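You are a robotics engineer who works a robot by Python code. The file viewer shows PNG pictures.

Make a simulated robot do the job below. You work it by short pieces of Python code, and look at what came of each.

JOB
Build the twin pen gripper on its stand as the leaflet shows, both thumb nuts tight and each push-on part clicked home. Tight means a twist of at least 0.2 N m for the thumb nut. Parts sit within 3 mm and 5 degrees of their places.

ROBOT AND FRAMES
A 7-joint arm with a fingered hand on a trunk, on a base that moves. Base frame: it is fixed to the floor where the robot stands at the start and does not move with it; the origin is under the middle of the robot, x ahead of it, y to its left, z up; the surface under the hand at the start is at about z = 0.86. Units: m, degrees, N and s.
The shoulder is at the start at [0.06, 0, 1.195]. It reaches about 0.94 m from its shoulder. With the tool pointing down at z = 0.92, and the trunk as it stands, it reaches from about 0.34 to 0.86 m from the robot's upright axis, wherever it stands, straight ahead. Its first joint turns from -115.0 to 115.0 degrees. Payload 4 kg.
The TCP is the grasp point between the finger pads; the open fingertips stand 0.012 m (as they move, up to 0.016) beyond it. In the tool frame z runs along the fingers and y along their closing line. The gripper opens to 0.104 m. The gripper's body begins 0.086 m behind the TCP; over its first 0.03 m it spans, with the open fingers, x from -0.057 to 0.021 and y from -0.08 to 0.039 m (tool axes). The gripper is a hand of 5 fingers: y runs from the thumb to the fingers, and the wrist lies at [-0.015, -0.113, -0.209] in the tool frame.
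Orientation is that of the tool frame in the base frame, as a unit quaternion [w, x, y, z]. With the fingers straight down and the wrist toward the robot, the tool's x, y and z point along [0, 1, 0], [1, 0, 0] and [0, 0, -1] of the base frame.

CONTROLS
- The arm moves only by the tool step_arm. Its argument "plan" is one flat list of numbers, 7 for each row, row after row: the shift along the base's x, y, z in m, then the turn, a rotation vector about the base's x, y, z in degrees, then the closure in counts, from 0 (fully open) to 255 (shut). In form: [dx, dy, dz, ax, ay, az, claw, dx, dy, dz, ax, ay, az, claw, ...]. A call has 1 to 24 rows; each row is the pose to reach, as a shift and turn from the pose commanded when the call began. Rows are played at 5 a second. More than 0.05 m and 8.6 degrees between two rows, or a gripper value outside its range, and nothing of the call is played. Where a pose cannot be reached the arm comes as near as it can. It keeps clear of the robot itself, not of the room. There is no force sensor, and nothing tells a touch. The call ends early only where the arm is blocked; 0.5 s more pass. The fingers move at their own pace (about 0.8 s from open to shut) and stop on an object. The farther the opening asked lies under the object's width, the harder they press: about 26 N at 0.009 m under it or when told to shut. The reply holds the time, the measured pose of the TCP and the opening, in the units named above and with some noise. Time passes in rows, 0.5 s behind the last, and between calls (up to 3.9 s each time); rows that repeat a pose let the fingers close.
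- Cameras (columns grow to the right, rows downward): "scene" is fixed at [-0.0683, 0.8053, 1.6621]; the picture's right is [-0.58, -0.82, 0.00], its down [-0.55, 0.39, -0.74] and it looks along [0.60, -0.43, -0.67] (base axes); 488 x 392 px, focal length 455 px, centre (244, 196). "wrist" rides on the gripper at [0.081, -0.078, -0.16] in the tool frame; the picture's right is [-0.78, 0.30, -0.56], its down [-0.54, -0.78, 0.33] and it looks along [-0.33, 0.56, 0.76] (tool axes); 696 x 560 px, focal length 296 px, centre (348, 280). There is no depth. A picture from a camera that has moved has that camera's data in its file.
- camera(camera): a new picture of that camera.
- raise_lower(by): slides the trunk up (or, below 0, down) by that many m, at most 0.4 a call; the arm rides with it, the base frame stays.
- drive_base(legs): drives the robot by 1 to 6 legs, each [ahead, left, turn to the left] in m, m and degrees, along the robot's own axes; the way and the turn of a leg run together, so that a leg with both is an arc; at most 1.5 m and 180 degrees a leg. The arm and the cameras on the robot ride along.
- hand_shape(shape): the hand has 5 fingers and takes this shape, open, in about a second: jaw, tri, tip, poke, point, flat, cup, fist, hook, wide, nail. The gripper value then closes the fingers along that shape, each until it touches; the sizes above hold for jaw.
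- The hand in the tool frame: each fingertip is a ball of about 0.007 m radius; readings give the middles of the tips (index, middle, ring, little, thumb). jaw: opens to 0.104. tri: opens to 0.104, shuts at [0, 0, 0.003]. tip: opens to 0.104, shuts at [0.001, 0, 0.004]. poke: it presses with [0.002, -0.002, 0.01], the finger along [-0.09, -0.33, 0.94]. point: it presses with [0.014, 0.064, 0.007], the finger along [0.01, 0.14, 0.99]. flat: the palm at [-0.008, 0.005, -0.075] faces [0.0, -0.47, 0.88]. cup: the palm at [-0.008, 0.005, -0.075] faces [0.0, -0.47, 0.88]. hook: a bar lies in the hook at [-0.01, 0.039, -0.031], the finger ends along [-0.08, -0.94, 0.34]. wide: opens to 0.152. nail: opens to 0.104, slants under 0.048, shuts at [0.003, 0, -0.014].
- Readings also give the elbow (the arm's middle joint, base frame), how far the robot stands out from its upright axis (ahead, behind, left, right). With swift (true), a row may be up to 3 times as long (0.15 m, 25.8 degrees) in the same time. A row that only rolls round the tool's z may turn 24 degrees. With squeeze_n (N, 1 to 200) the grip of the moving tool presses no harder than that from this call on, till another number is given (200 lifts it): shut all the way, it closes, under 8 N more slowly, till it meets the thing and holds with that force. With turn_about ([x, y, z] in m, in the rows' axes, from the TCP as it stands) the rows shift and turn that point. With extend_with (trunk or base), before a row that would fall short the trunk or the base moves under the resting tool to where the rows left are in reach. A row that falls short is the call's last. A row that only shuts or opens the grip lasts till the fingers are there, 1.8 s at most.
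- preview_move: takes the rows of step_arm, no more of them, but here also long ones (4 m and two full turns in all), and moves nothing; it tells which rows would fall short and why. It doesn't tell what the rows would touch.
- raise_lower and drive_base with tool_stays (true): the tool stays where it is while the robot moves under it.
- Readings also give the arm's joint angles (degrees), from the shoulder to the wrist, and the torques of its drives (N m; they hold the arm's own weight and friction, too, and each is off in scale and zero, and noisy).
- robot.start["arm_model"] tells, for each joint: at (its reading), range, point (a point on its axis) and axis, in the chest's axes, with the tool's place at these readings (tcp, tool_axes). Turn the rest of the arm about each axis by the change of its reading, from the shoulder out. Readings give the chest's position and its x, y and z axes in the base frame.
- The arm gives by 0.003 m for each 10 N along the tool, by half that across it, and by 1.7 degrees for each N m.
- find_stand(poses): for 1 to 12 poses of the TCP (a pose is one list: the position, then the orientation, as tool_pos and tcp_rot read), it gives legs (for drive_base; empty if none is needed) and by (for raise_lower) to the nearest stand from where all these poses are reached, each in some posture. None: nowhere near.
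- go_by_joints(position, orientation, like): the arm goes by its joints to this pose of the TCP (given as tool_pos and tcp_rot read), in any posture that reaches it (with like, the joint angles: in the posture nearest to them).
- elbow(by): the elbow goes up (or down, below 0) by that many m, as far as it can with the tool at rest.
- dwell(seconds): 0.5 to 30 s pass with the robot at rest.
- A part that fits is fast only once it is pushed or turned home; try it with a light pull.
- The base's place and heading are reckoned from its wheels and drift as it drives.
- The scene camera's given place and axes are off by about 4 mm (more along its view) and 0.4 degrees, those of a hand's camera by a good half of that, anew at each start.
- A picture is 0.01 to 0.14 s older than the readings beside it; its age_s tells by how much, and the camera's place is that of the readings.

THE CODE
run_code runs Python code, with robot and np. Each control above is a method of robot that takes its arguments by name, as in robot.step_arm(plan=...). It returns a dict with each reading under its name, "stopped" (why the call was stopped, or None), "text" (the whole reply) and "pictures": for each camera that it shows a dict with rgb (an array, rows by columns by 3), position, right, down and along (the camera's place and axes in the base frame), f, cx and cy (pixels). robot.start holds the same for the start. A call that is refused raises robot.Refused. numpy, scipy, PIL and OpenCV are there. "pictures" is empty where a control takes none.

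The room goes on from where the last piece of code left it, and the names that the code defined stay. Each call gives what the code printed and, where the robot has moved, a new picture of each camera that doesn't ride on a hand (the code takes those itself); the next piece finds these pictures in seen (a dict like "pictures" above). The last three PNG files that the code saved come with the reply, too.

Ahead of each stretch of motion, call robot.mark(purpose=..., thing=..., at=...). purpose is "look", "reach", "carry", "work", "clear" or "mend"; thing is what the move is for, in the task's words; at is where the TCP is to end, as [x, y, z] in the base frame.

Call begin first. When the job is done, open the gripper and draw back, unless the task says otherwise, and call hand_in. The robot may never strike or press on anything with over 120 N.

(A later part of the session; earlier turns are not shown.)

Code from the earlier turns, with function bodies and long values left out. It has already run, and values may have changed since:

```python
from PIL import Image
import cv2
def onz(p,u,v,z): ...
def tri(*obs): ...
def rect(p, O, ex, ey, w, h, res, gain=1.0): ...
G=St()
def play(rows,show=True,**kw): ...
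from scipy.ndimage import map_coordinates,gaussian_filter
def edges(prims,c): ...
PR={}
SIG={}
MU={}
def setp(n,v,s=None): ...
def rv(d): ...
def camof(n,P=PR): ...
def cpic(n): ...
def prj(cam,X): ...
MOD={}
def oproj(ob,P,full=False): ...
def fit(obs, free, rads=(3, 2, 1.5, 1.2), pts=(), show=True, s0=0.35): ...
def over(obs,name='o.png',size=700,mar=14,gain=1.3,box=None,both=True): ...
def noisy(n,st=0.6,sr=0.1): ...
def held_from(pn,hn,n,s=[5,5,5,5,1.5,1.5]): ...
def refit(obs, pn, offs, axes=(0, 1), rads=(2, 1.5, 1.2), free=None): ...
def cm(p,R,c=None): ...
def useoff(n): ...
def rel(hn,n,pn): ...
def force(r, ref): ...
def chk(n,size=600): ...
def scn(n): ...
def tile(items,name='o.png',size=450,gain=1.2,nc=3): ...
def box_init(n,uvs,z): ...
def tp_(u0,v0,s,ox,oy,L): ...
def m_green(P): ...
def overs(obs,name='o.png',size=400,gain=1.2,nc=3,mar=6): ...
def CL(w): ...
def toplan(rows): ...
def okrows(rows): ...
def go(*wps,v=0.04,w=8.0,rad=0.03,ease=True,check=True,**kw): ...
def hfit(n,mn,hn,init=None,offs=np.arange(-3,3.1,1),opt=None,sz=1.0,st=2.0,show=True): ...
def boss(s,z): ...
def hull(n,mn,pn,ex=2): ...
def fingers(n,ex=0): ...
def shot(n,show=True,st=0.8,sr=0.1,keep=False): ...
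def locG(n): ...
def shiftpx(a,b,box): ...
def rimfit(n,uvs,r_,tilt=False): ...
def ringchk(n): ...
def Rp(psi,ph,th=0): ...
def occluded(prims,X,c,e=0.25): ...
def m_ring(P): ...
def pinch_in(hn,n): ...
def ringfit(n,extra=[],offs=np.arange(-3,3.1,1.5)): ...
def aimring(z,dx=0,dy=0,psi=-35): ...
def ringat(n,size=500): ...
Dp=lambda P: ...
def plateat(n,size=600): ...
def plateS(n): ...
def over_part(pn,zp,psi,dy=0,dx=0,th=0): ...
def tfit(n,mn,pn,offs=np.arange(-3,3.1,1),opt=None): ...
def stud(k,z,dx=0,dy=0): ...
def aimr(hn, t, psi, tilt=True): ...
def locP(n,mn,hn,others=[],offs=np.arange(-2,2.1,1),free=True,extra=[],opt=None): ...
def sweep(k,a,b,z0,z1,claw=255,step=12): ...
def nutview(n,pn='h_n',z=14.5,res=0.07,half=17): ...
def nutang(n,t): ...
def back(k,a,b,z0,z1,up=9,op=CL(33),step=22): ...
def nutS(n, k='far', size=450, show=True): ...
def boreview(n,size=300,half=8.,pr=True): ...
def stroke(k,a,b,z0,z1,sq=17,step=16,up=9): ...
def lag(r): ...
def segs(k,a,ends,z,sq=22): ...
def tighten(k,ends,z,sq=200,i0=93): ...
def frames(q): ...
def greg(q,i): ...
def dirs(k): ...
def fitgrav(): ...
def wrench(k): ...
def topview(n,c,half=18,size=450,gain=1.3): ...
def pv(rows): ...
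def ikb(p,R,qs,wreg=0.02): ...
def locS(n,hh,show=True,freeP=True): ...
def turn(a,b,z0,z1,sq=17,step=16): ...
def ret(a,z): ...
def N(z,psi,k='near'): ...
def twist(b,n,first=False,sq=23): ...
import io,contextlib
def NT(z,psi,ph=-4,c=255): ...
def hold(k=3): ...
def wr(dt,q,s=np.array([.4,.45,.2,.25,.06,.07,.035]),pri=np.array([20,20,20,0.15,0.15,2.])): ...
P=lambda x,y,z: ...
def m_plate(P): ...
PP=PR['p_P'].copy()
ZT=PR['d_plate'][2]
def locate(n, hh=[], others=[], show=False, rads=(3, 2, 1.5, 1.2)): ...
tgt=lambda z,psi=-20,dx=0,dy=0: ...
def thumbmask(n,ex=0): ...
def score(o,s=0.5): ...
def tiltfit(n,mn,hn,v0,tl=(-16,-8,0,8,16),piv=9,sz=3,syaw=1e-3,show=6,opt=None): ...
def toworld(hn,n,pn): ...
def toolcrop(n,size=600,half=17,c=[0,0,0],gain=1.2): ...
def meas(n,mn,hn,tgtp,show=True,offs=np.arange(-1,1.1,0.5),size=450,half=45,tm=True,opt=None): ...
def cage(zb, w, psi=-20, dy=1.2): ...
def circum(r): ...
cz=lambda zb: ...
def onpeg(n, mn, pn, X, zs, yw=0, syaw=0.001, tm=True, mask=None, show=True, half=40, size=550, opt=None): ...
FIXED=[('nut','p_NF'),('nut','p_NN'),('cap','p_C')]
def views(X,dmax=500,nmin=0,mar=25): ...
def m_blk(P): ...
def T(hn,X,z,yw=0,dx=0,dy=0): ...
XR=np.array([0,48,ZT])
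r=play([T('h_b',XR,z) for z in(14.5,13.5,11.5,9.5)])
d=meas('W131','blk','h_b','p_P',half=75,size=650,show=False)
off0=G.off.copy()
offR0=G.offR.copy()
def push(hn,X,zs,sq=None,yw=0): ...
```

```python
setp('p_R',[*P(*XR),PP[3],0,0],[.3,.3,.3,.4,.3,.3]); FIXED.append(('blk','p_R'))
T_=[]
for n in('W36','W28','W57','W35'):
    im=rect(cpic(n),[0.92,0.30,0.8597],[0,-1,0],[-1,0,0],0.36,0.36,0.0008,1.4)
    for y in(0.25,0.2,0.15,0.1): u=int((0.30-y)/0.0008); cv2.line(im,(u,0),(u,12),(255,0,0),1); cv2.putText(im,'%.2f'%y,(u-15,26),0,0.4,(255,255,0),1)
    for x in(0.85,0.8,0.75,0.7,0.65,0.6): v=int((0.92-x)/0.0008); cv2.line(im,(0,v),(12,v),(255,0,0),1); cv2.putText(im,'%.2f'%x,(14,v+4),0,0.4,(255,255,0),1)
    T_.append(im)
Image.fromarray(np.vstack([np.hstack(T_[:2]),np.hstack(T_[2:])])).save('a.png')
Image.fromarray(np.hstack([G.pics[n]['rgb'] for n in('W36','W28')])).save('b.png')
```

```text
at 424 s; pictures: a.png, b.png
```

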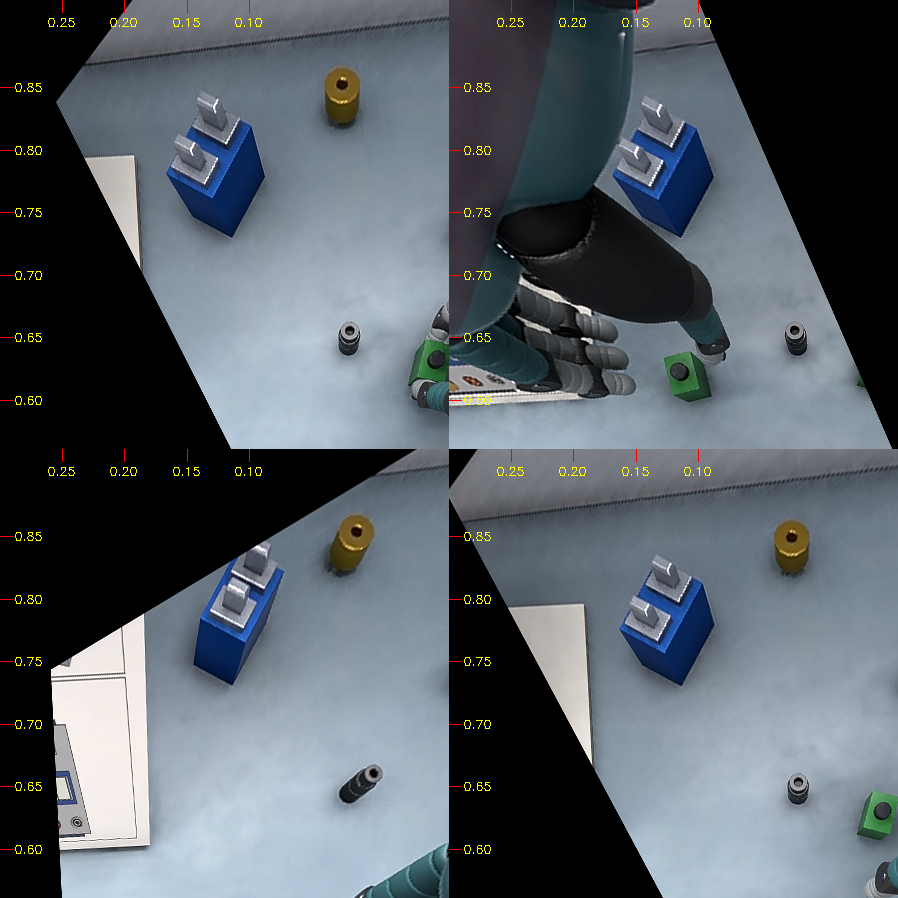

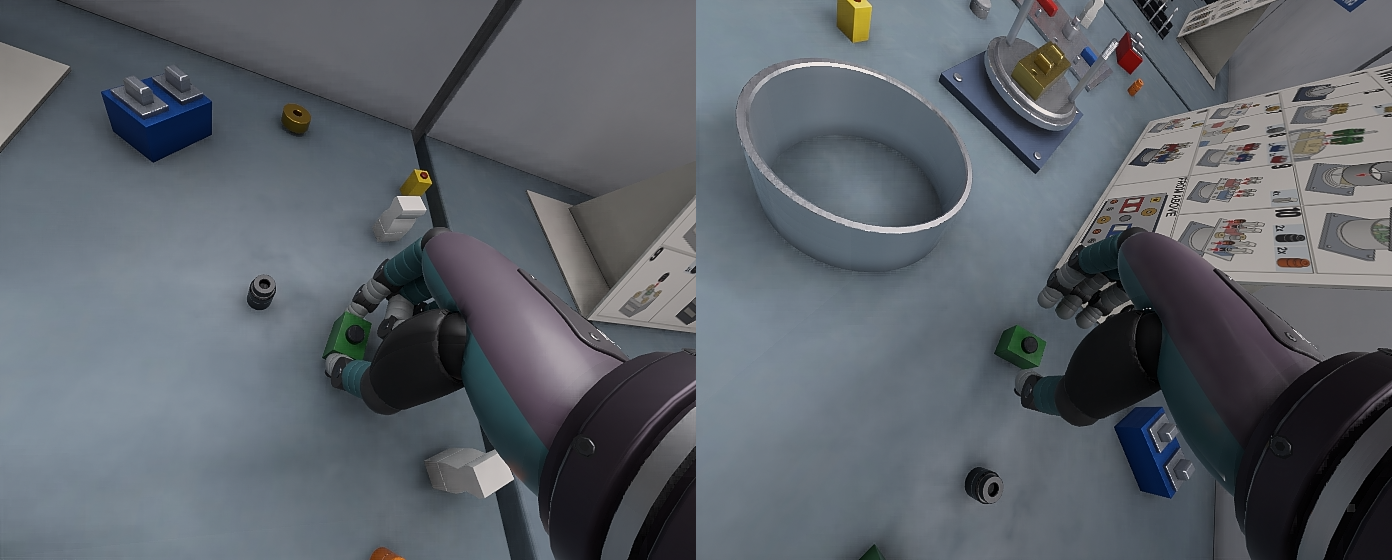

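```python
def leave(w,up,thing):
    robot.mark(purpose='clear',thing=thing,at=[float(v) for v in G.p+[0,0,up]])
    p0=G.p+[0,0,-0.0015]; play([(p0,G.R,CL(w))],show=False); return p0+[0,0,up]
PR['p_blue'][2]=PR['p_blue'][2]%180
G.off=np.array([-1.5,-1.8,-0.3])/1000; G.offR=np.eye(3)
pg,Rg=over_part('p_blue',21,PR['p_blue'][2],-2)
p1=leave(47,0.045,'red block')
robot.mark(purpose='reach',thing='blue block',at=[float(v) for v in pg])
r=go((p1,9,CL(48)),([0.50,0.20,1.035],32,CL(52)),([0.62,0.085,0.99],55,CL(52)),cm(pg+[-0.004,-0.004,0.065],Rg,CL(52)),cm(pg+[0,0,0.03],Rg,CL(52)),v=0.045,w=8.4,rad=0.03)
print(r['joint angles'],r['fingertips'])
shot('W134'); o=tfit('W134','blk','p_blue',offs=np.arange(-4,4.1,1)); over([o],size=500)
Image.fromarray(G.pics['W134']['rgb']).resize((1044,840),Image.BICUBIC).save('b.png')
```

```text
t 428.7 cmd [0.765  0.1205 0.9145] yaw 61.8 err mm [-1.6 -3.5  2.1] rot [-0.56  0.14 -0.59] w 0.0514 stop None
[30.2, 79.5, 39.9, 42.4, -3.4, 56.8, -82.9] [[0.0088, 0.0326, 0.0035], [-0.0078, 0.0329, 0.0049], [-0.0247, -0.0071, -0.0548], [-0.036, -0.0088, -0.0624], [0.0001, -0.0335, 0.002]]
W134 tcp [762.2  116.94 916.14] off [-2.84 -3.51  1.65] [-0.72  0.1  -0.45]
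p_t [761.65 116.27  61.59] +- [0.05 0.04 0.17]
[('W134', 'blk', 444, 0.29)]
at 429 s; pictures: scene, o.png, b.png
```

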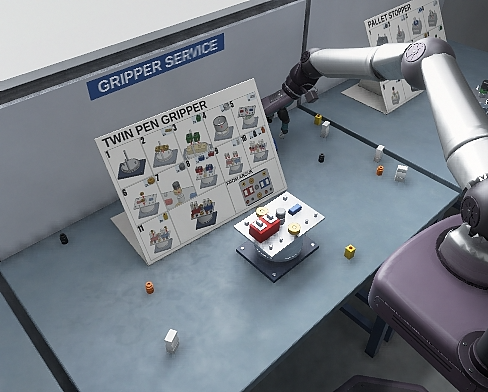

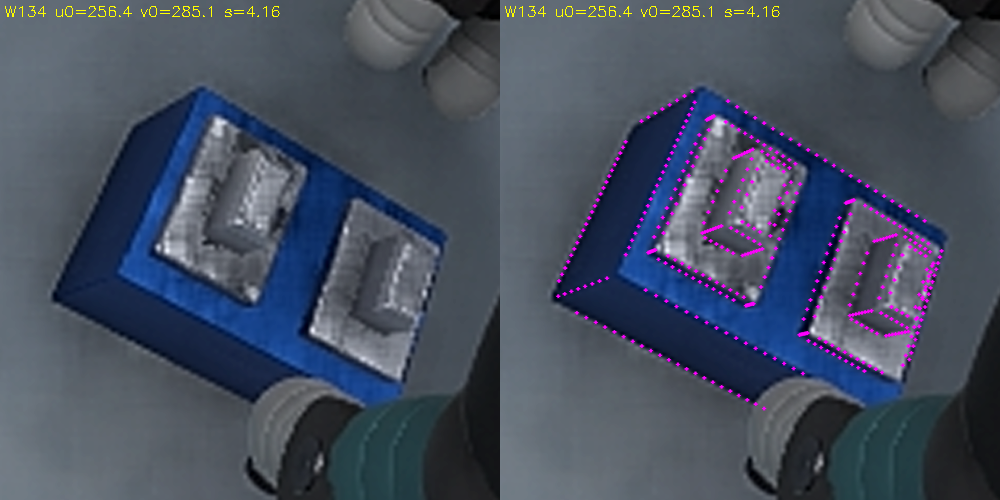

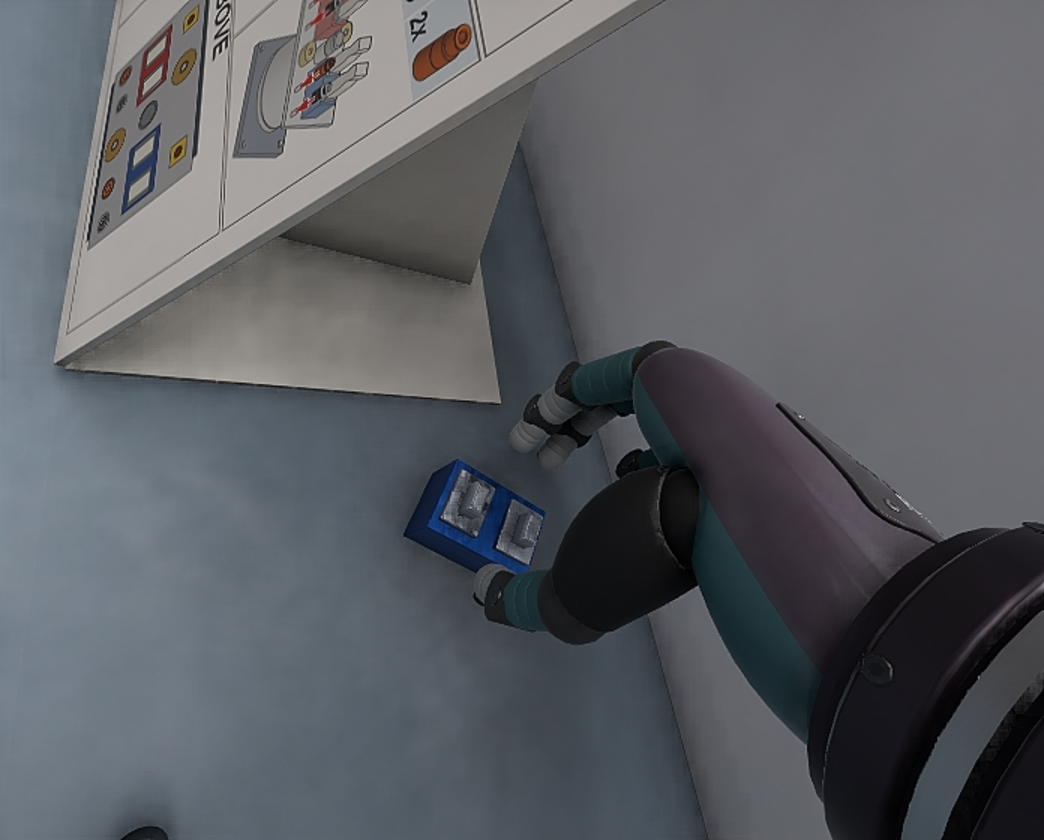

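```python
pg,Rg=over_part('p_t',21,PR['p_t'][2],-2)
r=go(cm(pg,Rg,CL(48)),v=0.016)
r=play([(G.p,G.R,255)]*2,squeeze_n=17); print(r['fingertips'],wrench(-1)[0].round(1))
shot('W135'); thumbmask('W135'); setp('h_b',[-2.1,0,-24.5,0,0,0],[3,3,1.0,3,1.5,1.5]); o=('W135','blk','h_b'); refit([o],'h_b',np.arange(-3,3.1,1)); print(score(o))
assert score(o)>150 and abs(PR['h_b'][3])<4
XB=np.array([0,-48,ZT]); G.off=np.array([0.3,-0.6,-0.2])/1000; G.offR=np.eye(3); e=T('h_b',XB,15.5)
robot.mark(purpose='carry',thing='blue block',at=[float(v) for v in T('h_b',XB,0)[0]])
r=go((G.p+[-0.004,-0.008,0.075],60,255),([0.62,0.075,1.0],50,255),([0.49,0.19,1.03],20,255),(e[0]+[0,-0.003,0.02],e[1],255),e,v=0.04,rad=0.04)
print(r['fingertips'],r['joint angles'])
d=meas('W136','blk','h_b','p_P',half=110,size=650,offs=np.arange(-2,2.1,1)); print(d-XB)
```

```text
t 430.0 cmd [0.7654 0.1215 0.8825] yaw 62.1 err mm [-0.7 -2.1  1.5] rot [-0.52  0.2  -0.34] w 0.049 stop None
t 432.9 cmd [0.7654 0.1215 0.8825] yaw 62.1 err mm [-1.1 -1.7  1.7] rot [-0.49  0.31 -0.34] w 0.0265 stop None
[[0.0091, 0.0173, 0.0037], [-0.0083, 0.0183, 0.0045], [-0.0251, -0.0054, -0.0643], [-0.0371, -0.0053, -0.07], [0.0002, -0.0281, 0.0028]] [ 0.8  1.  -1.1 -0.1  0.1  0. ]
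W135 tcp [764.81 120.03 883.85] off [-0.62 -1.5   1.31] [-0.61  0.48 -0.44]
h_b [ -5.05  -0.05 -24.09   0.88  -0.     0.28] +- [0.2  0.15 0.35 0.24 0.18 0.22]
[('W135', 'blk', 313, 0.23)]
194.14152070856156
t 436.5 cmd [0.4627 0.2862 0.9939] yaw 6.4 err mm [ 1.2 -0.1  1.4] rot [-0.28  0.35 -0.15] w 0.0264 stop None
[[0.0091, 0.0173, 0.0037], [-0.0081, 0.0172, 0.0041], [-0.0247, -0.0038, -0.0653], [-0.0371, -0.0053, -0.07], [0.0007, -0.0284, 0.0029]] [16.8, 22.7, 32.4, 136.4, 45.9, -19.5, -46.0]
h_b [ -4.82   0.33 -23.81  -0.54  -0.74   0.17] +- [0.22 0.16 0.32 0.21 0.18 0.26]
[('W136', 'blk', 336, 0.23)]
off [1.04 0.24 1.77] [-0.23  0.51 -0.16]
in p_P [  0.86 -46.94  24.38] yaw -1.6 tilt [-0.9  0.5]
F [ 0.3  0.4 -2.7]
[ 0.8598  1.0563 17.7931]
at 437 s; pictures: scene, o.png
```

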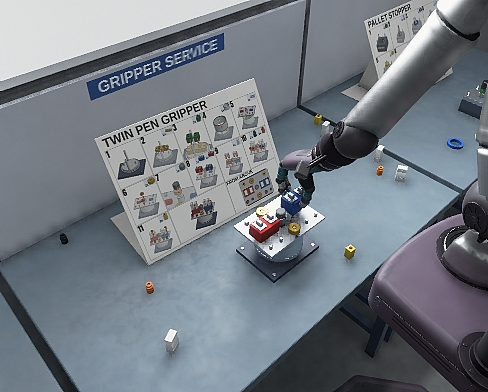

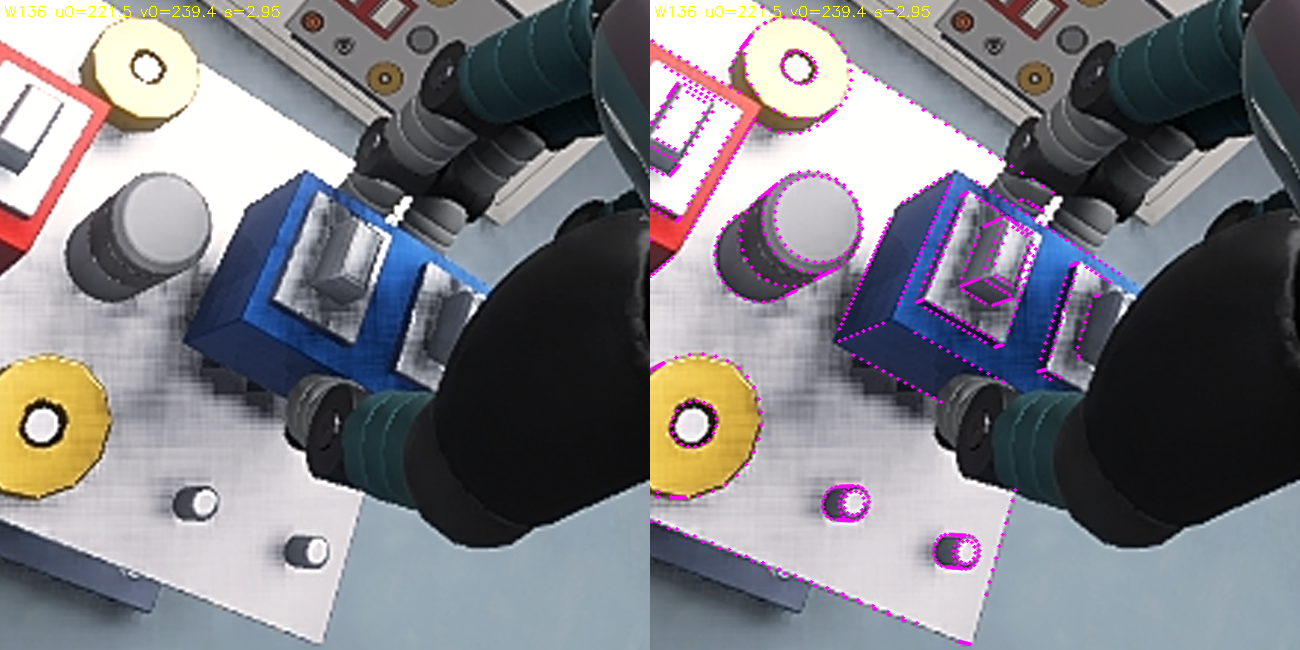

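```python
robot.mark(purpose='work',thing='blue block',at=[float(v) for v in T('h_b',XB,0)[0]])
G.off[2]=0.001
r=play([T('h_b',XB,z) for z in(15,13.5,11.5,9.5)]); print(r['fingertips'])
d=meas('W137','blk','h_b','p_P',half=75,size=650,show=False); print(d-XB)
```

```text
t 437.6 cmd [0.4618 0.2848 0.9864] yaw 8.0 err mm [ 0.4 -1.   2. ] rot [-0.16  0.47 -0.26] w 0.0264 stop None
[[0.0091, 0.0173, 0.0037], [-0.0086, 0.0189, 0.004], [-0.0247, -0.0038, -0.0653], [-0.0371, -0.0053, -0.07], [0.0004, -0.0289, 0.0029]]
h_b [ -5.04   0.3  -23.37   0.18  -0.12   0.51] +- [0.24 0.16 0.32 0.21 0.18 0.28]
[('W137', 'blk', 334, 0.27)]
off [0.61 0.51 1.65] [-0.17  0.66 -0.24]
in p_P [ -0.67 -47.67  17.19] yaw 0.6 tilt [0.7 0.5]
F [-0.8  0.2 -0.8]
[-0.6653  0.3322 10.6029]
at 438 s; pictures: scene
```

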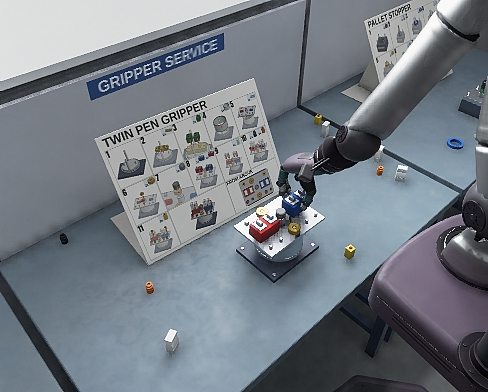

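```python
G.off[2]=0.0011
r=play([T('h_b',XB,z) for z in(10,8.5,7)]); print(r['fingertips'])
d=meas('W138','blk','h_b','p_P',half=75,size=650,show=False); print(d-XB)
```

```text
t 438.5 cmd [0.4623 0.2848 0.9834] yaw 7.3 err mm [ 0.3 -0.4  1.7] rot [-0.21  0.1  -0.2 ] w 0.0264 stop None
[[0.0091, 0.0173, 0.0037], [-0.0086, 0.0189, 0.004], [-0.0247, -0.0038, -0.0653], [-0.0371, -0.0053, -0.07], [0.0004, -0.0289, 0.0029]]
h_b [ -5.07   0.32 -23.31  -0.01  -0.29   0.61] +- [0.24 0.15 0.32 0.21 0.18 0.28]
[('W138', 'blk', 337, 0.24)]
off [-0.05  0.37  1.63] [-0.17  0.32 -0.11]
in p_P [ -0.58 -48.07  14.16] yaw -0.1 tilt [-0.2 -0.2]
F [-2.2 -0.3 -0.3]
[-0.5772 -0.0667  7.5706]
at 439 s; pictures: scene
```

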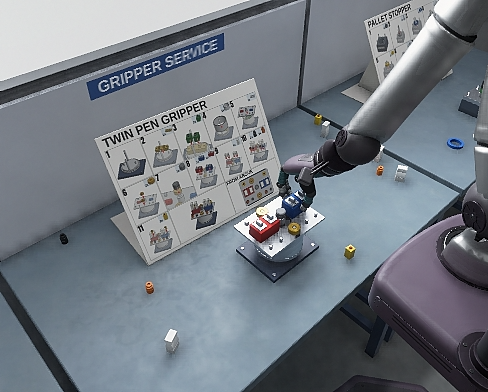

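```python
G.off[0]+=0.0003; off0=G.off.copy(); offR0=G.offR.copy()
push('h_b',XB,(4.5,1.5,-1.5,-4.5,-7,-8.5),22)
shot('W139',keep=True,show=False); onpeg('W139','blk','p_B',XB,(-1,6),syaw=0.7,half=70,size=650,show=False)
push('h_b',XB,(-4,-1,1.0),22)
shot('W140',keep=True,show=False); onpeg('W140','blk','p_B',XB,(-1,6),syaw=0.7,half=70,size=550)
```

```text
t 440.0 cmd [0.4627 0.2848 0.9673] yaw 7.4 err mm [ 0.6 -0.6  8.5] rot [ 0.08  0.2  -0.17] w 0.026 stop None
[0.0077, 0.0166, 0.0043] [-0.0091, 0.0169, 0.0027] [0.0004, -0.0289, 0.0029] F [  1.6  -1.7 -23.1]
off [0.5  0.51 8.35] [ 0.04  0.35 -0.09]
W139 on peg [-0.   -0.05  0.11] yaw,tilt [-0.3  0.1  0.2] score 227 | tcp over the seat 21.57
t 441.1 cmd [0.4627 0.2848 0.9768] yaw 7.4 err mm [-0.4  0.4 -0.5] rot [-0.09  0.35 -0.33] w 0.0252 stop None
[0.0077, 0.0166, 0.0043] [-0.0096, 0.0165, 0.0036] [-0.0006, -0.0266, 0.0035] F [-3.8 -1.5  1.1]
off [0.3  0.51 0.04] [-0.01  0.52 -0.15]
W140 on peg [-0.02 -0.01  0.14] yaw,tilt [-0.2  0.1  0.2] score 225 | tcp over the seat 22.77
at 441 s; pictures: scene, o.png
```

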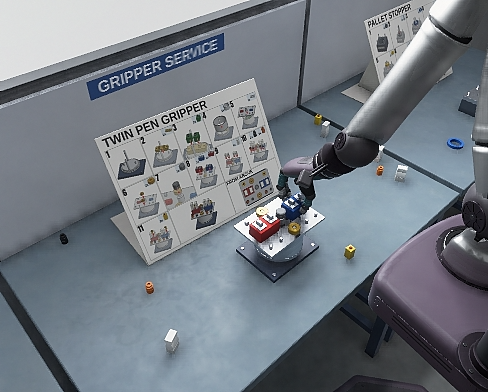

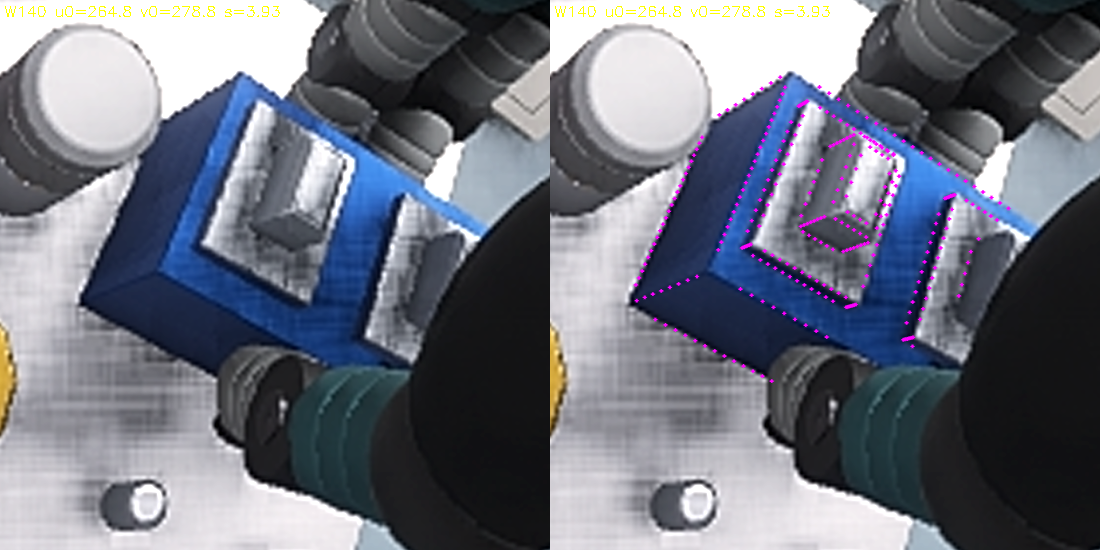

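```python
push('h_b',XB,(2.4,),22)
shot('W141',keep=True,show=False); onpeg('W141','blk','p_B',XB,(-1,6),syaw=0.7,show=False)
setp('p_B',[*P(*XB),PP[3],0,0],[.3,.3,.3,.4,.3,.3]); FIXED.append(('blk','p_B'))
WJ=[[375,655],[735,-70],[555,-110],[465,-100]]; it=[]
for w_ in WJ:
    v=views([*w_,882],520,mar=30); print(w_,v[:14]); it+=[(n,[*w_,882],45) for n,_ in v[:5]]
tile(it,size=300,nc=5,name='a.png')
```

```text
t 441.6 cmd [0.4627 0.2848 0.9782] yaw 7.4 err mm [-0.7  0.4 -1.4] rot [-0.09  0.35 -0.33] w 0.0248 stop None
[0.0079, 0.0171, 0.0053] [-0.0093, 0.0177, 0.0042] [-0.0006, -0.0266, 0.0035] F [-5.6 -1.7  7.4]
off [-0.04  0.48 -0.82] [-0.03  0.48 -0.16]
W141 on peg [-0.04 -0.01  0.14] yaw,tilt [-0.3  0.1  0.3] score 225 | tcp over the seat 23.30
[375, 655] [('W129', 136), ('W128', 158), ('W2', 232), ('W69', 250), ('W70', 258), ('W68', 272), ('W104', 339), ('W108', 345), ('W86', 390), ('W33', 411), ('W34', 413), ('W32', 416), ('W31', 420), ('W30', 421)]
[735, -70] [('W99', 188), ('W100', 211), ('W98', 213), ('W36', 253), ('W35', 282), ('W64', 332), ('W57', 335), ('W61', 335), ('W58', 348), ('W59', 348), ('W60', 348), ('W62', 348), ('W63', 348), ('W56', 362)]
[555, -110] [('W36', 175), ('W35', 202), ('W78', 305), ('W77', 326), ('W67', 424), ('W66', 433), ('W19', 447), ('W22', 447), ('W18', 449), ('W20', 449), ('W21', 449), ('W17', 450), ('W25', 452), ('W27', 452)]
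[465, -100] [('W78', 251), ('W136', 384), ('W71', 404), ('W107', 404), ('W106', 407), ('W67', 418), ('W66', 424), ('W19', 467), ('W22', 468), ('W18', 469), ('W20', 469), ('W21', 469), ('W25', 469), ('W27', 470)]
at 442 s; pictures: scene, a.png
```

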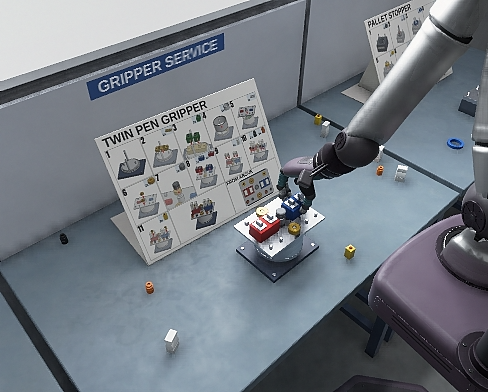

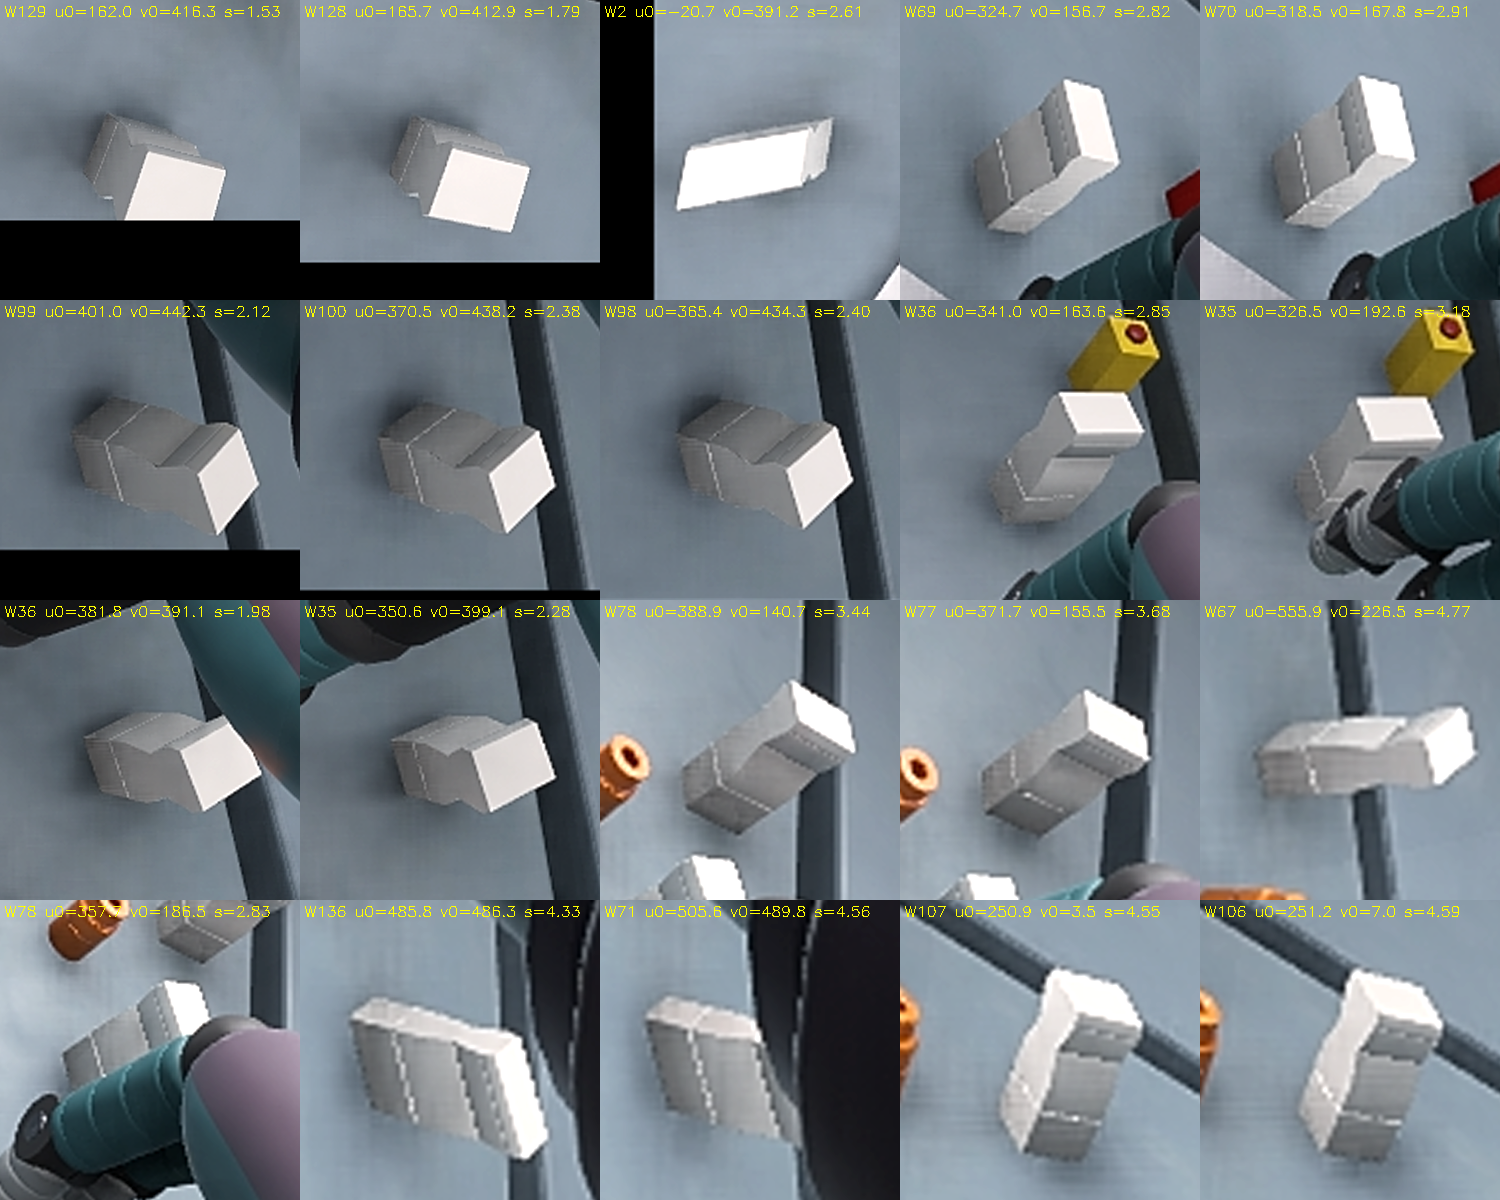

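```python
tile([('W99',[735,-72,882],30),('W69',[378,655,882],32),('W36',[738,-72,882],32)],size=520,name='a.png',gain=1.3)
```

```text
at 442 s; pictures: a.png
```

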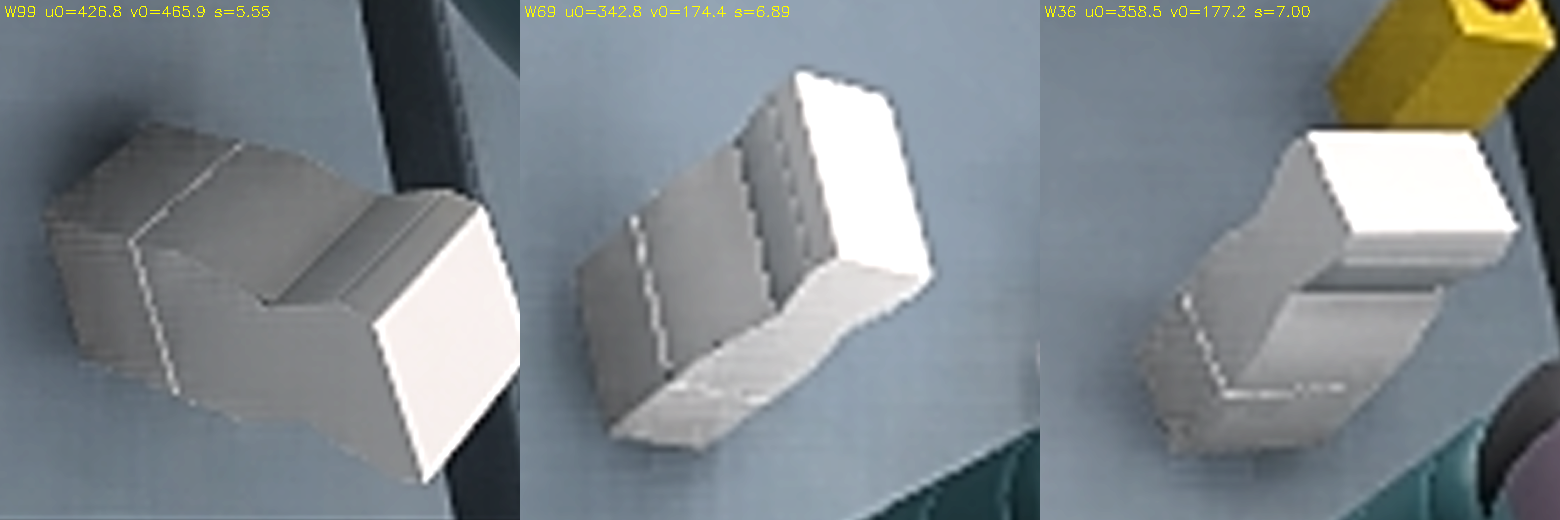

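```python
_edges0=edges; _occluded0=occluded; _hull0=hull
def edges(prims,c):
    out=[];plain=[p for p in prims if p[0]!='ext']
    if plain: out.append(_edges0(plain,c))
    for k,pr in enumerate(prims):
        if pr[0]!='ext': continue
        L,prof,sharp=pr[1:4]; X=[];Tn=[];V=[];Ln=[]
        def line(a,b,vis,n):
            a=np.array(a,float);b=np.array(b,float);t=(0.08+0.84*(np.arange(n)+.5)/n)[:,None];l=np.linalg.norm(b-a)+1e-9
            X.append(a+(b-a)*t);Tn.append(np.tile((b-a)/l,(n,1)));V.append(np.full(n,vis));Ln.append(np.full(n,l/n))
        for sy in(1,-1):
            fv=[]
            for (w0,z0),(w1,z1) in zip(prof[:-1],prof[1:]): fv.append((c[1]*sy-w0)*(z1-z0)-(c[2]-z0)*(w1-w0)>0)
            for sx in(1,-1):
                ev=c[0]*sx>L/2
                for i,((w0,z0),(w1,z1)) in enumerate(zip(prof[:-1],prof[1:])): line((sx*L/2,sy*w0,z0),(sx*L/2,sy*w1,z1),ev or fv[i],7)
            for i,(w,z) in enumerate(prof):
                a=fv[i-1] if i else False; b=fv[i] if i<len(fv) else True
                line((-L/2,sy*w,z),(L/2,sy*w,z),(a!=b) or (a and i in sharp),14)
        for sx in(1,-1):
            line((sx*L/2,-prof[0][0],0),(sx*L/2,prof[0][0],0),c[0]*sx>L/2,10); line((sx*L/2,-prof[-1][0],prof[-1][1]),(sx*L/2,prof[-1][0],prof[-1][1]),True,10)
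        n_=sum(len(x) for x in X); out.append((np.vstack(X),np.vstack(Tn),np.concatenate(V),np.concatenate(Ln),np.full(n_,k)))
    return tuple(np.concatenate([o[i] for o in out]) for i in range(5))
def occluded(prims,X,c,e=0.25):
    plain=[p for p in prims if p[0]!='ext']; oc=_occluded0(plain,X,c,e) if plain else np.zeros(len(X),bool)
    for pr in prims:
        if pr[0]!='ext': continue
        L,prof=pr[1:3]; D=c-X; D/=np.linalg.norm(D,axis=1)[:,None]; Y=X[:,None]+D[:,None]*np.arange(0.5,60,0.7)[None,:,None]
        w=np.interp(Y[...,2],[p[1] for p in prof],[p[0] for p in prof]); oc|=((abs(Y[...,0])<L/2-e)&(abs(Y[...,1])<w-e)&(Y[...,2]<prof[-1][1]-e)).any(1)
    return oc
def m_jaw(P):
    L,w,z1,ww,zw,wh,zh,wt,H=P['d_jaw']; return [('ext',L,[(w,0),(w,z1),(ww,zw),(wh,zh),(wt,H)],(2,4))]
MOD['jaw']=m_jaw; MOD['jawbox']=lambda P:[('box',0,0,0,P['d_jaw'][8],P['d_jaw'][0],2*P['d_jaw'][1])]
def hull(n,mn,pn,ex=2): return _hull0(n,'jawbox' if mn=='jaw' else mn,pn,ex)
a=lambda u,v:(426.8+u/5.55,465.9+v/5.55); b=lambda u,v:(358.5+u/7,177.2+v/7)
for pa,pb in[((375,325),(270,131)),((483,203),(430,131)),((424,482),(312,232)),((375,325),(312,232)),((483,203),(270,131)),((424,482),(480,228))]:
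    X,e=tri((cpic('W99'),*a(*pa)),(cpic('W36'),*b(*pb))); print((X*1000).round(1),e)
print([ (onz(cpic('W99'),*a(*p),0.8597)*1000).round(1) for p in((47,215),(155,122),(82,360))])
```

```text
[734.6 -60.5 903.7] [array([-0.,  0.]), array([ 0., -0.])]
[744.2 -82.2 903.9] [array([-0.1,  0. ]), array([ 0.1, -0. ])]
[721.9 -65.7 903.5] [array([-0.2,  0.1]), array([ 0.2, -0.1])]
[731.9 -71.8 895.1] [array([-1.2,  0.3]), array([ 0.8, -0.5])]
[743.  -67.3 904.8] [array([-12.7,   3.7]), array([ 7.9, -5.8])]
[721.8 -78.3 904.3] [array([14.1, -1.6]), array([-9.3,  5. ])]
[array([735.2, -61.6, 859.7]), array([744.5, -82.6, 859.7]), array([720.9, -66.6, 859.7])]
at 442 s; pictures: none, as the robot has not moved
```

```python
setp('d_jaw',[23.8,7.9,23,5,32,8,39,6.9,44],[1,1,3,1.5,2,1,2,1,1]); setp('p_j1',[733,-74,-66],[4,4,5])
ob=[(n,'jaw','p_j1') for n in('W99','W98','W36','W57')]
for o in ob:
    if 'e_'+o[0] not in PR: noisy(o[0],0.8,0.1)
fit(ob,['p_j1','d_jaw'],rads=(3,2),show=False); fit(ob,['p_j1','d_jaw']+['e_'+o[0] for o in ob],rads=(2,1.5,1.2,1))
def search(obs,pn,xy,R=8,yaws=np.arange(-90,90,6),step=1.5):
    # coarse search of a part on the table by the edge strength
    best=[]
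    for o in obs:
        p=G.pics[o[0]]
        if 'gm' not in p:
            g=gaussian_filter(p['rgb'].astype(np.float32),(1.0,1.0,0)); p['gm']=np.gradient(g,axis=(1,0))
    for yw in yaws:
        setp(pn,[*xy,yw],[4,4,6]); S=0; offs=np.array([(a,b) for a in np.arange(-R,R+.1,step) for b in np.arange(-R,R+.1,step)])
        for o in obs:
            uv,tg,V,wt,ID=oproj(o,PR,True); cam=camof(o[0]); c=np.array([*xy,875.]); du=np.array([prj(cam,c+[a,b,0])-prj(cam,c) for a,b in offs]); Q=uv[V][None]+du[:,None]-0.5; nr=np.stack([-tg[V,1],tg[V,0]],1)
            gx,gy=G.pics[o[0]]['gm']; d=np.stack([map_coordinates(gx[...,k],[Q[...,1],Q[...,0]],order=1)*nr[:,0]+map_coordinates(gy[...,k],[Q[...,1],Q[...,0]],order=1)*nr[:,1] for k in range(3)],-1)
            S=S+(np.sqrt(np.linalg.norm(d,axis=2))*wt[V]).sum(1)/wt[V].sum()
        k=S.argmax(); best.append((S[k],[xy[0]+offs[k,0],xy[1]+offs[k,1],yw]))
    best.sort(key=lambda b:-b[0]); setp(pn,best[0][1],[4,4,6 if len(yaws)>1 else 1e-3]); fit(obs,[pn],rads=(2,1.5,1.2)); return obs
o2=search([(n,'jaw','p_j2') for n in('W35','W78','W77')],'p_j2',[555,-110],R=12)
o3=search([(n,'jaw','p_j3') for n in('W136','W107','W106')],'p_j3',[465,-100],R=12)
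o4=search([(n,'jaw','p_j4') for n in('W128','W69','W70')],'p_j4',[378,655],R=9)
overs(ob[:3]+o2+o3+o4,size=260,nc=6)
```

```text
p_j1 [733.02 -74.3  -67.17] +- [0.47 0.57 0.25]
d_jaw [24.17  7.79 22.66  5.44 30.67  7.85 39.54  7.08 43.73] +- [0.15 0.12 1.25 0.2  0.38 0.18 0.68 0.05 0.22]
e_W99 [ 0.94  0.06 -0.31  0.02 -0.    0.02] +- [0.5  0.62 0.49 0.1  0.09 0.1 ]
e_W98 [-0.12  0.01  0.33  0.    0.01  0.  ] +- [0.5  0.61 0.55 0.1  0.09 0.1 ]
e_W36 [-0.55  0.   -0.65  0.02  0.02 -0.01] +- [0.59 0.56 0.53 0.1  0.1  0.1 ]
e_W57 [-0.27 -0.06 -0.34  0.02  0.03 -0.01] +- [0.62 0.66 0.54 0.1  0.09 0.09]
[('W99', 'jaw', 152, 0.12), ('W98', 'jaw', 159, 0.12), ('W36', 'jaw', 162, 0.14), ('W57', 'jaw', 166, 0.15)]
p_j2 [ 553.07 -116.25  -68.76] +- [0.05 0.08 0.28]
[('W35', 'jaw', 170, 0.19), ('W78', 'jaw', 127, 0.83), ('W77', 'jaw', 165, 0.21)]
p_j3 [458.33 -97.72  37.71] +- [0.09 0.16 0.56]
[('W136', 'jaw', 168, 0.2), ('W107', 'jaw', 170, 0.15), ('W106', 'jaw', 167, 0.16)]
p_j4 [374.1  649.11 -55.14] +- [0.04 0.05 0.26]
[('W128', 'jaw', 154, 0.25), ('W69', 'jaw', 164, 0.29), ('W70', 'jaw', 117, 0.35)]
at 442 s; pictures: o.png
```

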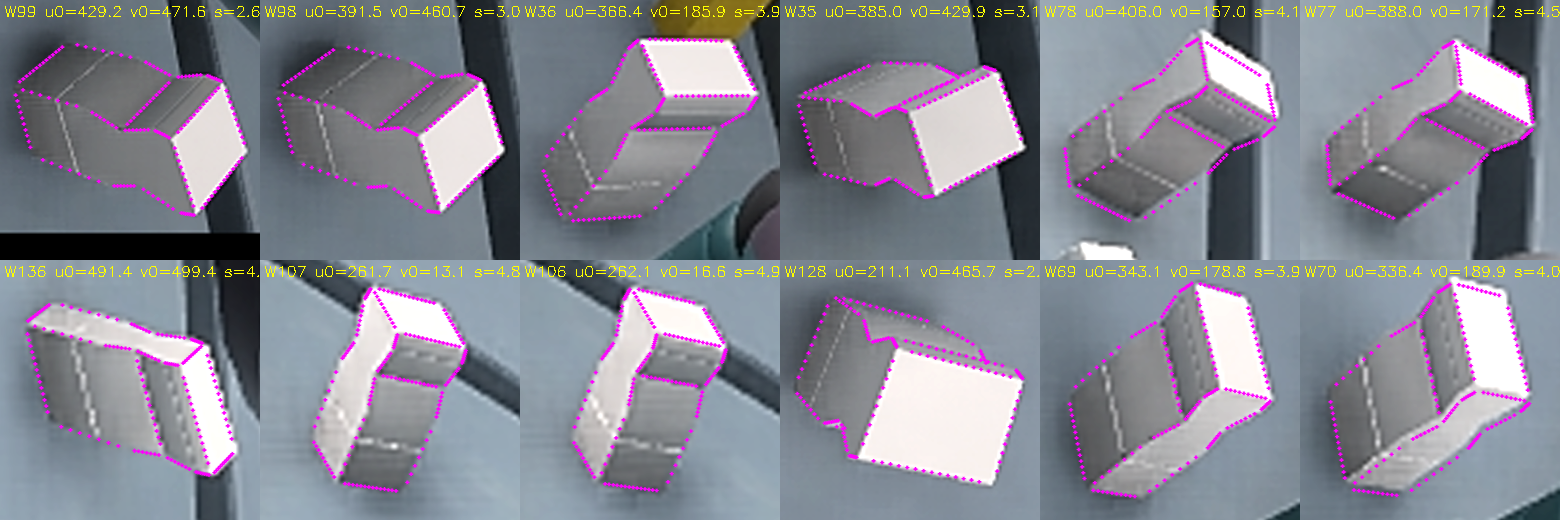

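```python
G.off=np.array([-0.5,-1.0,0.3])/1000; G.offR=np.eye(3)
pg,Rg=over_part('p_j3',39,PR['p_j3'][2],-1)
p1=leave(47,0.045,'blue block')
robot.mark(purpose='reach',thing='white jaw',at=[float(v) for v in pg])
r=go((p1,9,CL(46)),([0.46,0.02,1.0],30,CL(40)),cm(pg+[0,0,0.05],Rg,CL(38)),cm(pg+[0,0,0.022],Rg,CL(38)),v=0.045,w=8.4,rad=0.035)
print(r['joint angles'],r['fingertips'])
shot('W142'); o=tfit('W142','jaw','p_j3',offs=np.arange(-5,5.1,1)); over([o],size=500)
Image.fromarray(G.pics['W142']['rgb']).resize((1044,840),Image.BICUBIC).save('b.png')
```

```text
t 445.9 cmd [ 0.4596 -0.0961  0.9239] yaw 37.7 err mm [-0.3 -1.1  0.5] rot [-0.05  0.15 -0.54] w 0.0393 stop None
[91.2, 67.9, 55.9, 94.8, -21.9, 39.1, -79.1] [[0.0084, 0.0261, 0.0038], [-0.0094, 0.0256, 0.0038], [-0.0248, -0.0068, -0.0543], [-0.036, -0.0083, -0.0607], [-0.0001, -0.0267, 0.0032]]
W142 tcp [457.86 -97.7  924.74] off [-1.76 -1.59  0.85] [-0.15  0.31 -0.42]
p_t [457.73 -97.21  36.32] +- [0.09 0.07 0.48]
[('W142', 'jaw', 163, 0.11)]
at 446 s; pictures: scene, o.png, b.png
```

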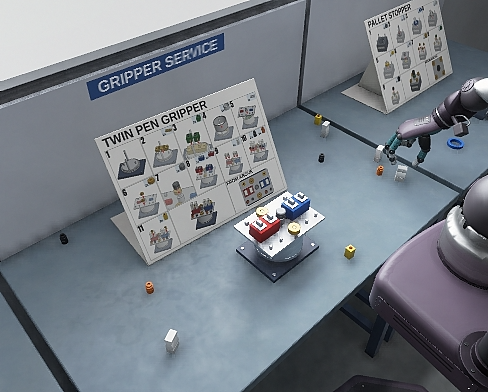

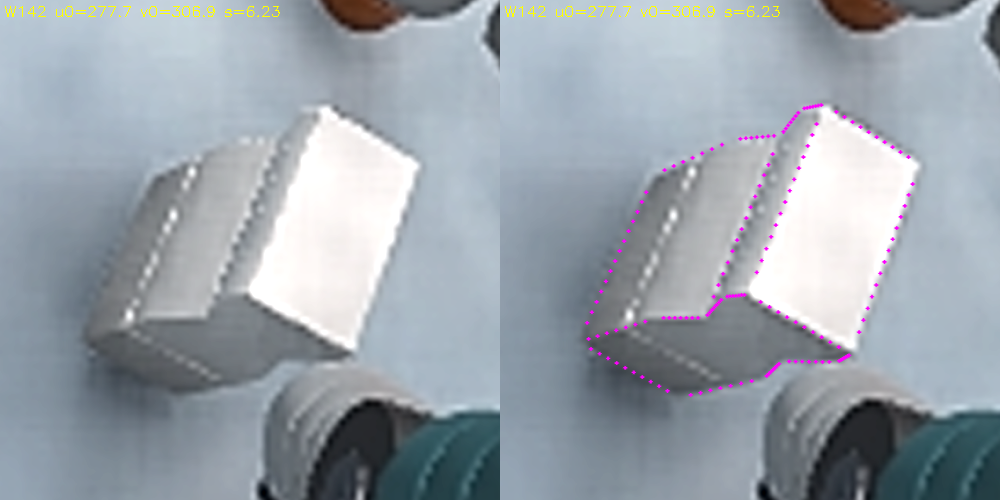

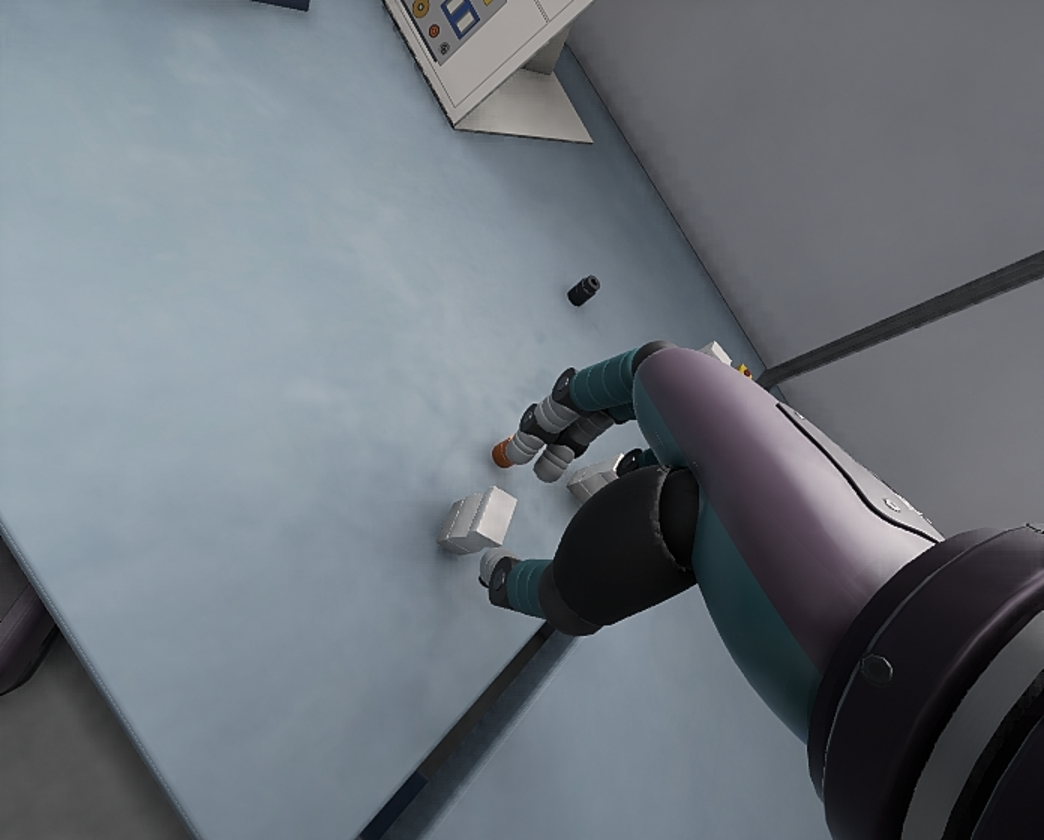

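```python
pg,Rg=over_part('p_t',38.8,PR['p_t'][2],0)
r=go(cm(pg,Rg,CL(34)),v=0.012)
shot('W143',show=False); o=tfit('W143','jaw','p_t',offs=np.arange(-2,2.1,1)); held_from('p_t','h_j','W143'); print(r['fingertips'])
```

```text
t 446.9 cmd [ 0.4595 -0.0956  0.9011] yaw 36.8 err mm [-0.3 -0.4  1.1] rot [-0.26  0.2  -0.38] w 0.0334 stop None
p_t [458.94 -95.75  36.26] +- [0.1  0.08 0.5 ]
[('W143', 'jaw', 142, 0.19)]
h_j [ -0.87  -0.5  -42.73  -0.23   0.08  -0.07]
[[0.0091, 0.0239, 0.0032], [-0.0091, 0.0235, 0.0045], [-0.0248, -0.0068, -0.0543], [-0.0359, -0.0075, -0.0615], [-0.0005, -0.0243, 0.0025]]
at 447 s; pictures: scene
```

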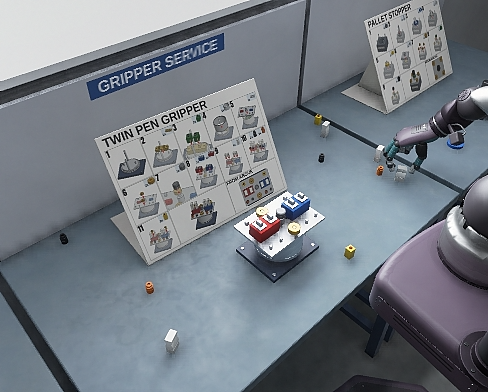

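```python
r=play([(G.p,G.R,255)],squeeze_n=13); print(r['fingertips'],wrench(-1)[0].round(1))
def held(n,mn,hn,v0,sz=0.6,piv=38,tl=(-4,0,4),syaw=6,show=True,size=450):
    thumbmask(n); best=[];o=(n,mn,hn)
    for tx in tl:
        for ty in tl:
            R=rv([tx,ty,0]); c=np.array(v0[:3])+[0,0,piv]-R@[0,0,piv]
            setp(hn,[*c,v0[3],tx,ty],[5,5,sz,syaw,8,8]); MU[hn][4:]=0; MU[hn][2]=v0[2]
            with contextlib.redirect_stdout(io.StringIO()): refit([o],hn,np.arange(-3,3.1,1.0),rads=(2,1.5,1.2,1))
            best.append((score(o),PR[hn].copy()))
    best.sort(key=lambda b:-b[0]); print([(round(b[0]),b[1].round(1).tolist()) for b in best[:3]])
    PR[hn]=best[0][1]; MU[hn]=PR[hn].copy(); SIG[hn][:]=[2,2,sz,syaw/2,3,3]
    v=PR[hn]; print('at the pinch',(v[:3]+rv([v[4],v[5],0])@[0,0,piv]).round(2))
    if show: over([o],size=size,gain=1.1)
    return o
shot('W144',keep=True,show=False); held('W144','jaw','h_j',[-0.5,-0.3,-42.6,0])
```

```text
t 448.2 cmd [ 0.4595 -0.0956  0.9011] yaw 36.8 err mm [-0.2 -0.4  1.3] rot [-0.21  0.3  -0.53] w 0.0183 stop None
[[0.0084, 0.0178, 0.0041], [-0.0092, 0.017, 0.0041], [-0.0252, -0.0071, -0.0589], [-0.0357, -0.0077, -0.0638], [-0.0002, -0.0164, 0.0029]] [-0.  -0.  -1.5 -0.  -0.  -0. ]
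[(75, [0.0, -0.8, -42.6, -3.2, -0.4, 1.1]), (75, [0.0, -0.8, -42.6, -3.2, -0.3, 1.1]), (75, [0.0, -0.7, -42.6, -3.2, -0.3, 1.1])]
at the pinch [ 0.77 -0.53 -4.58]
at 448 s; pictures: scene, o.png
```

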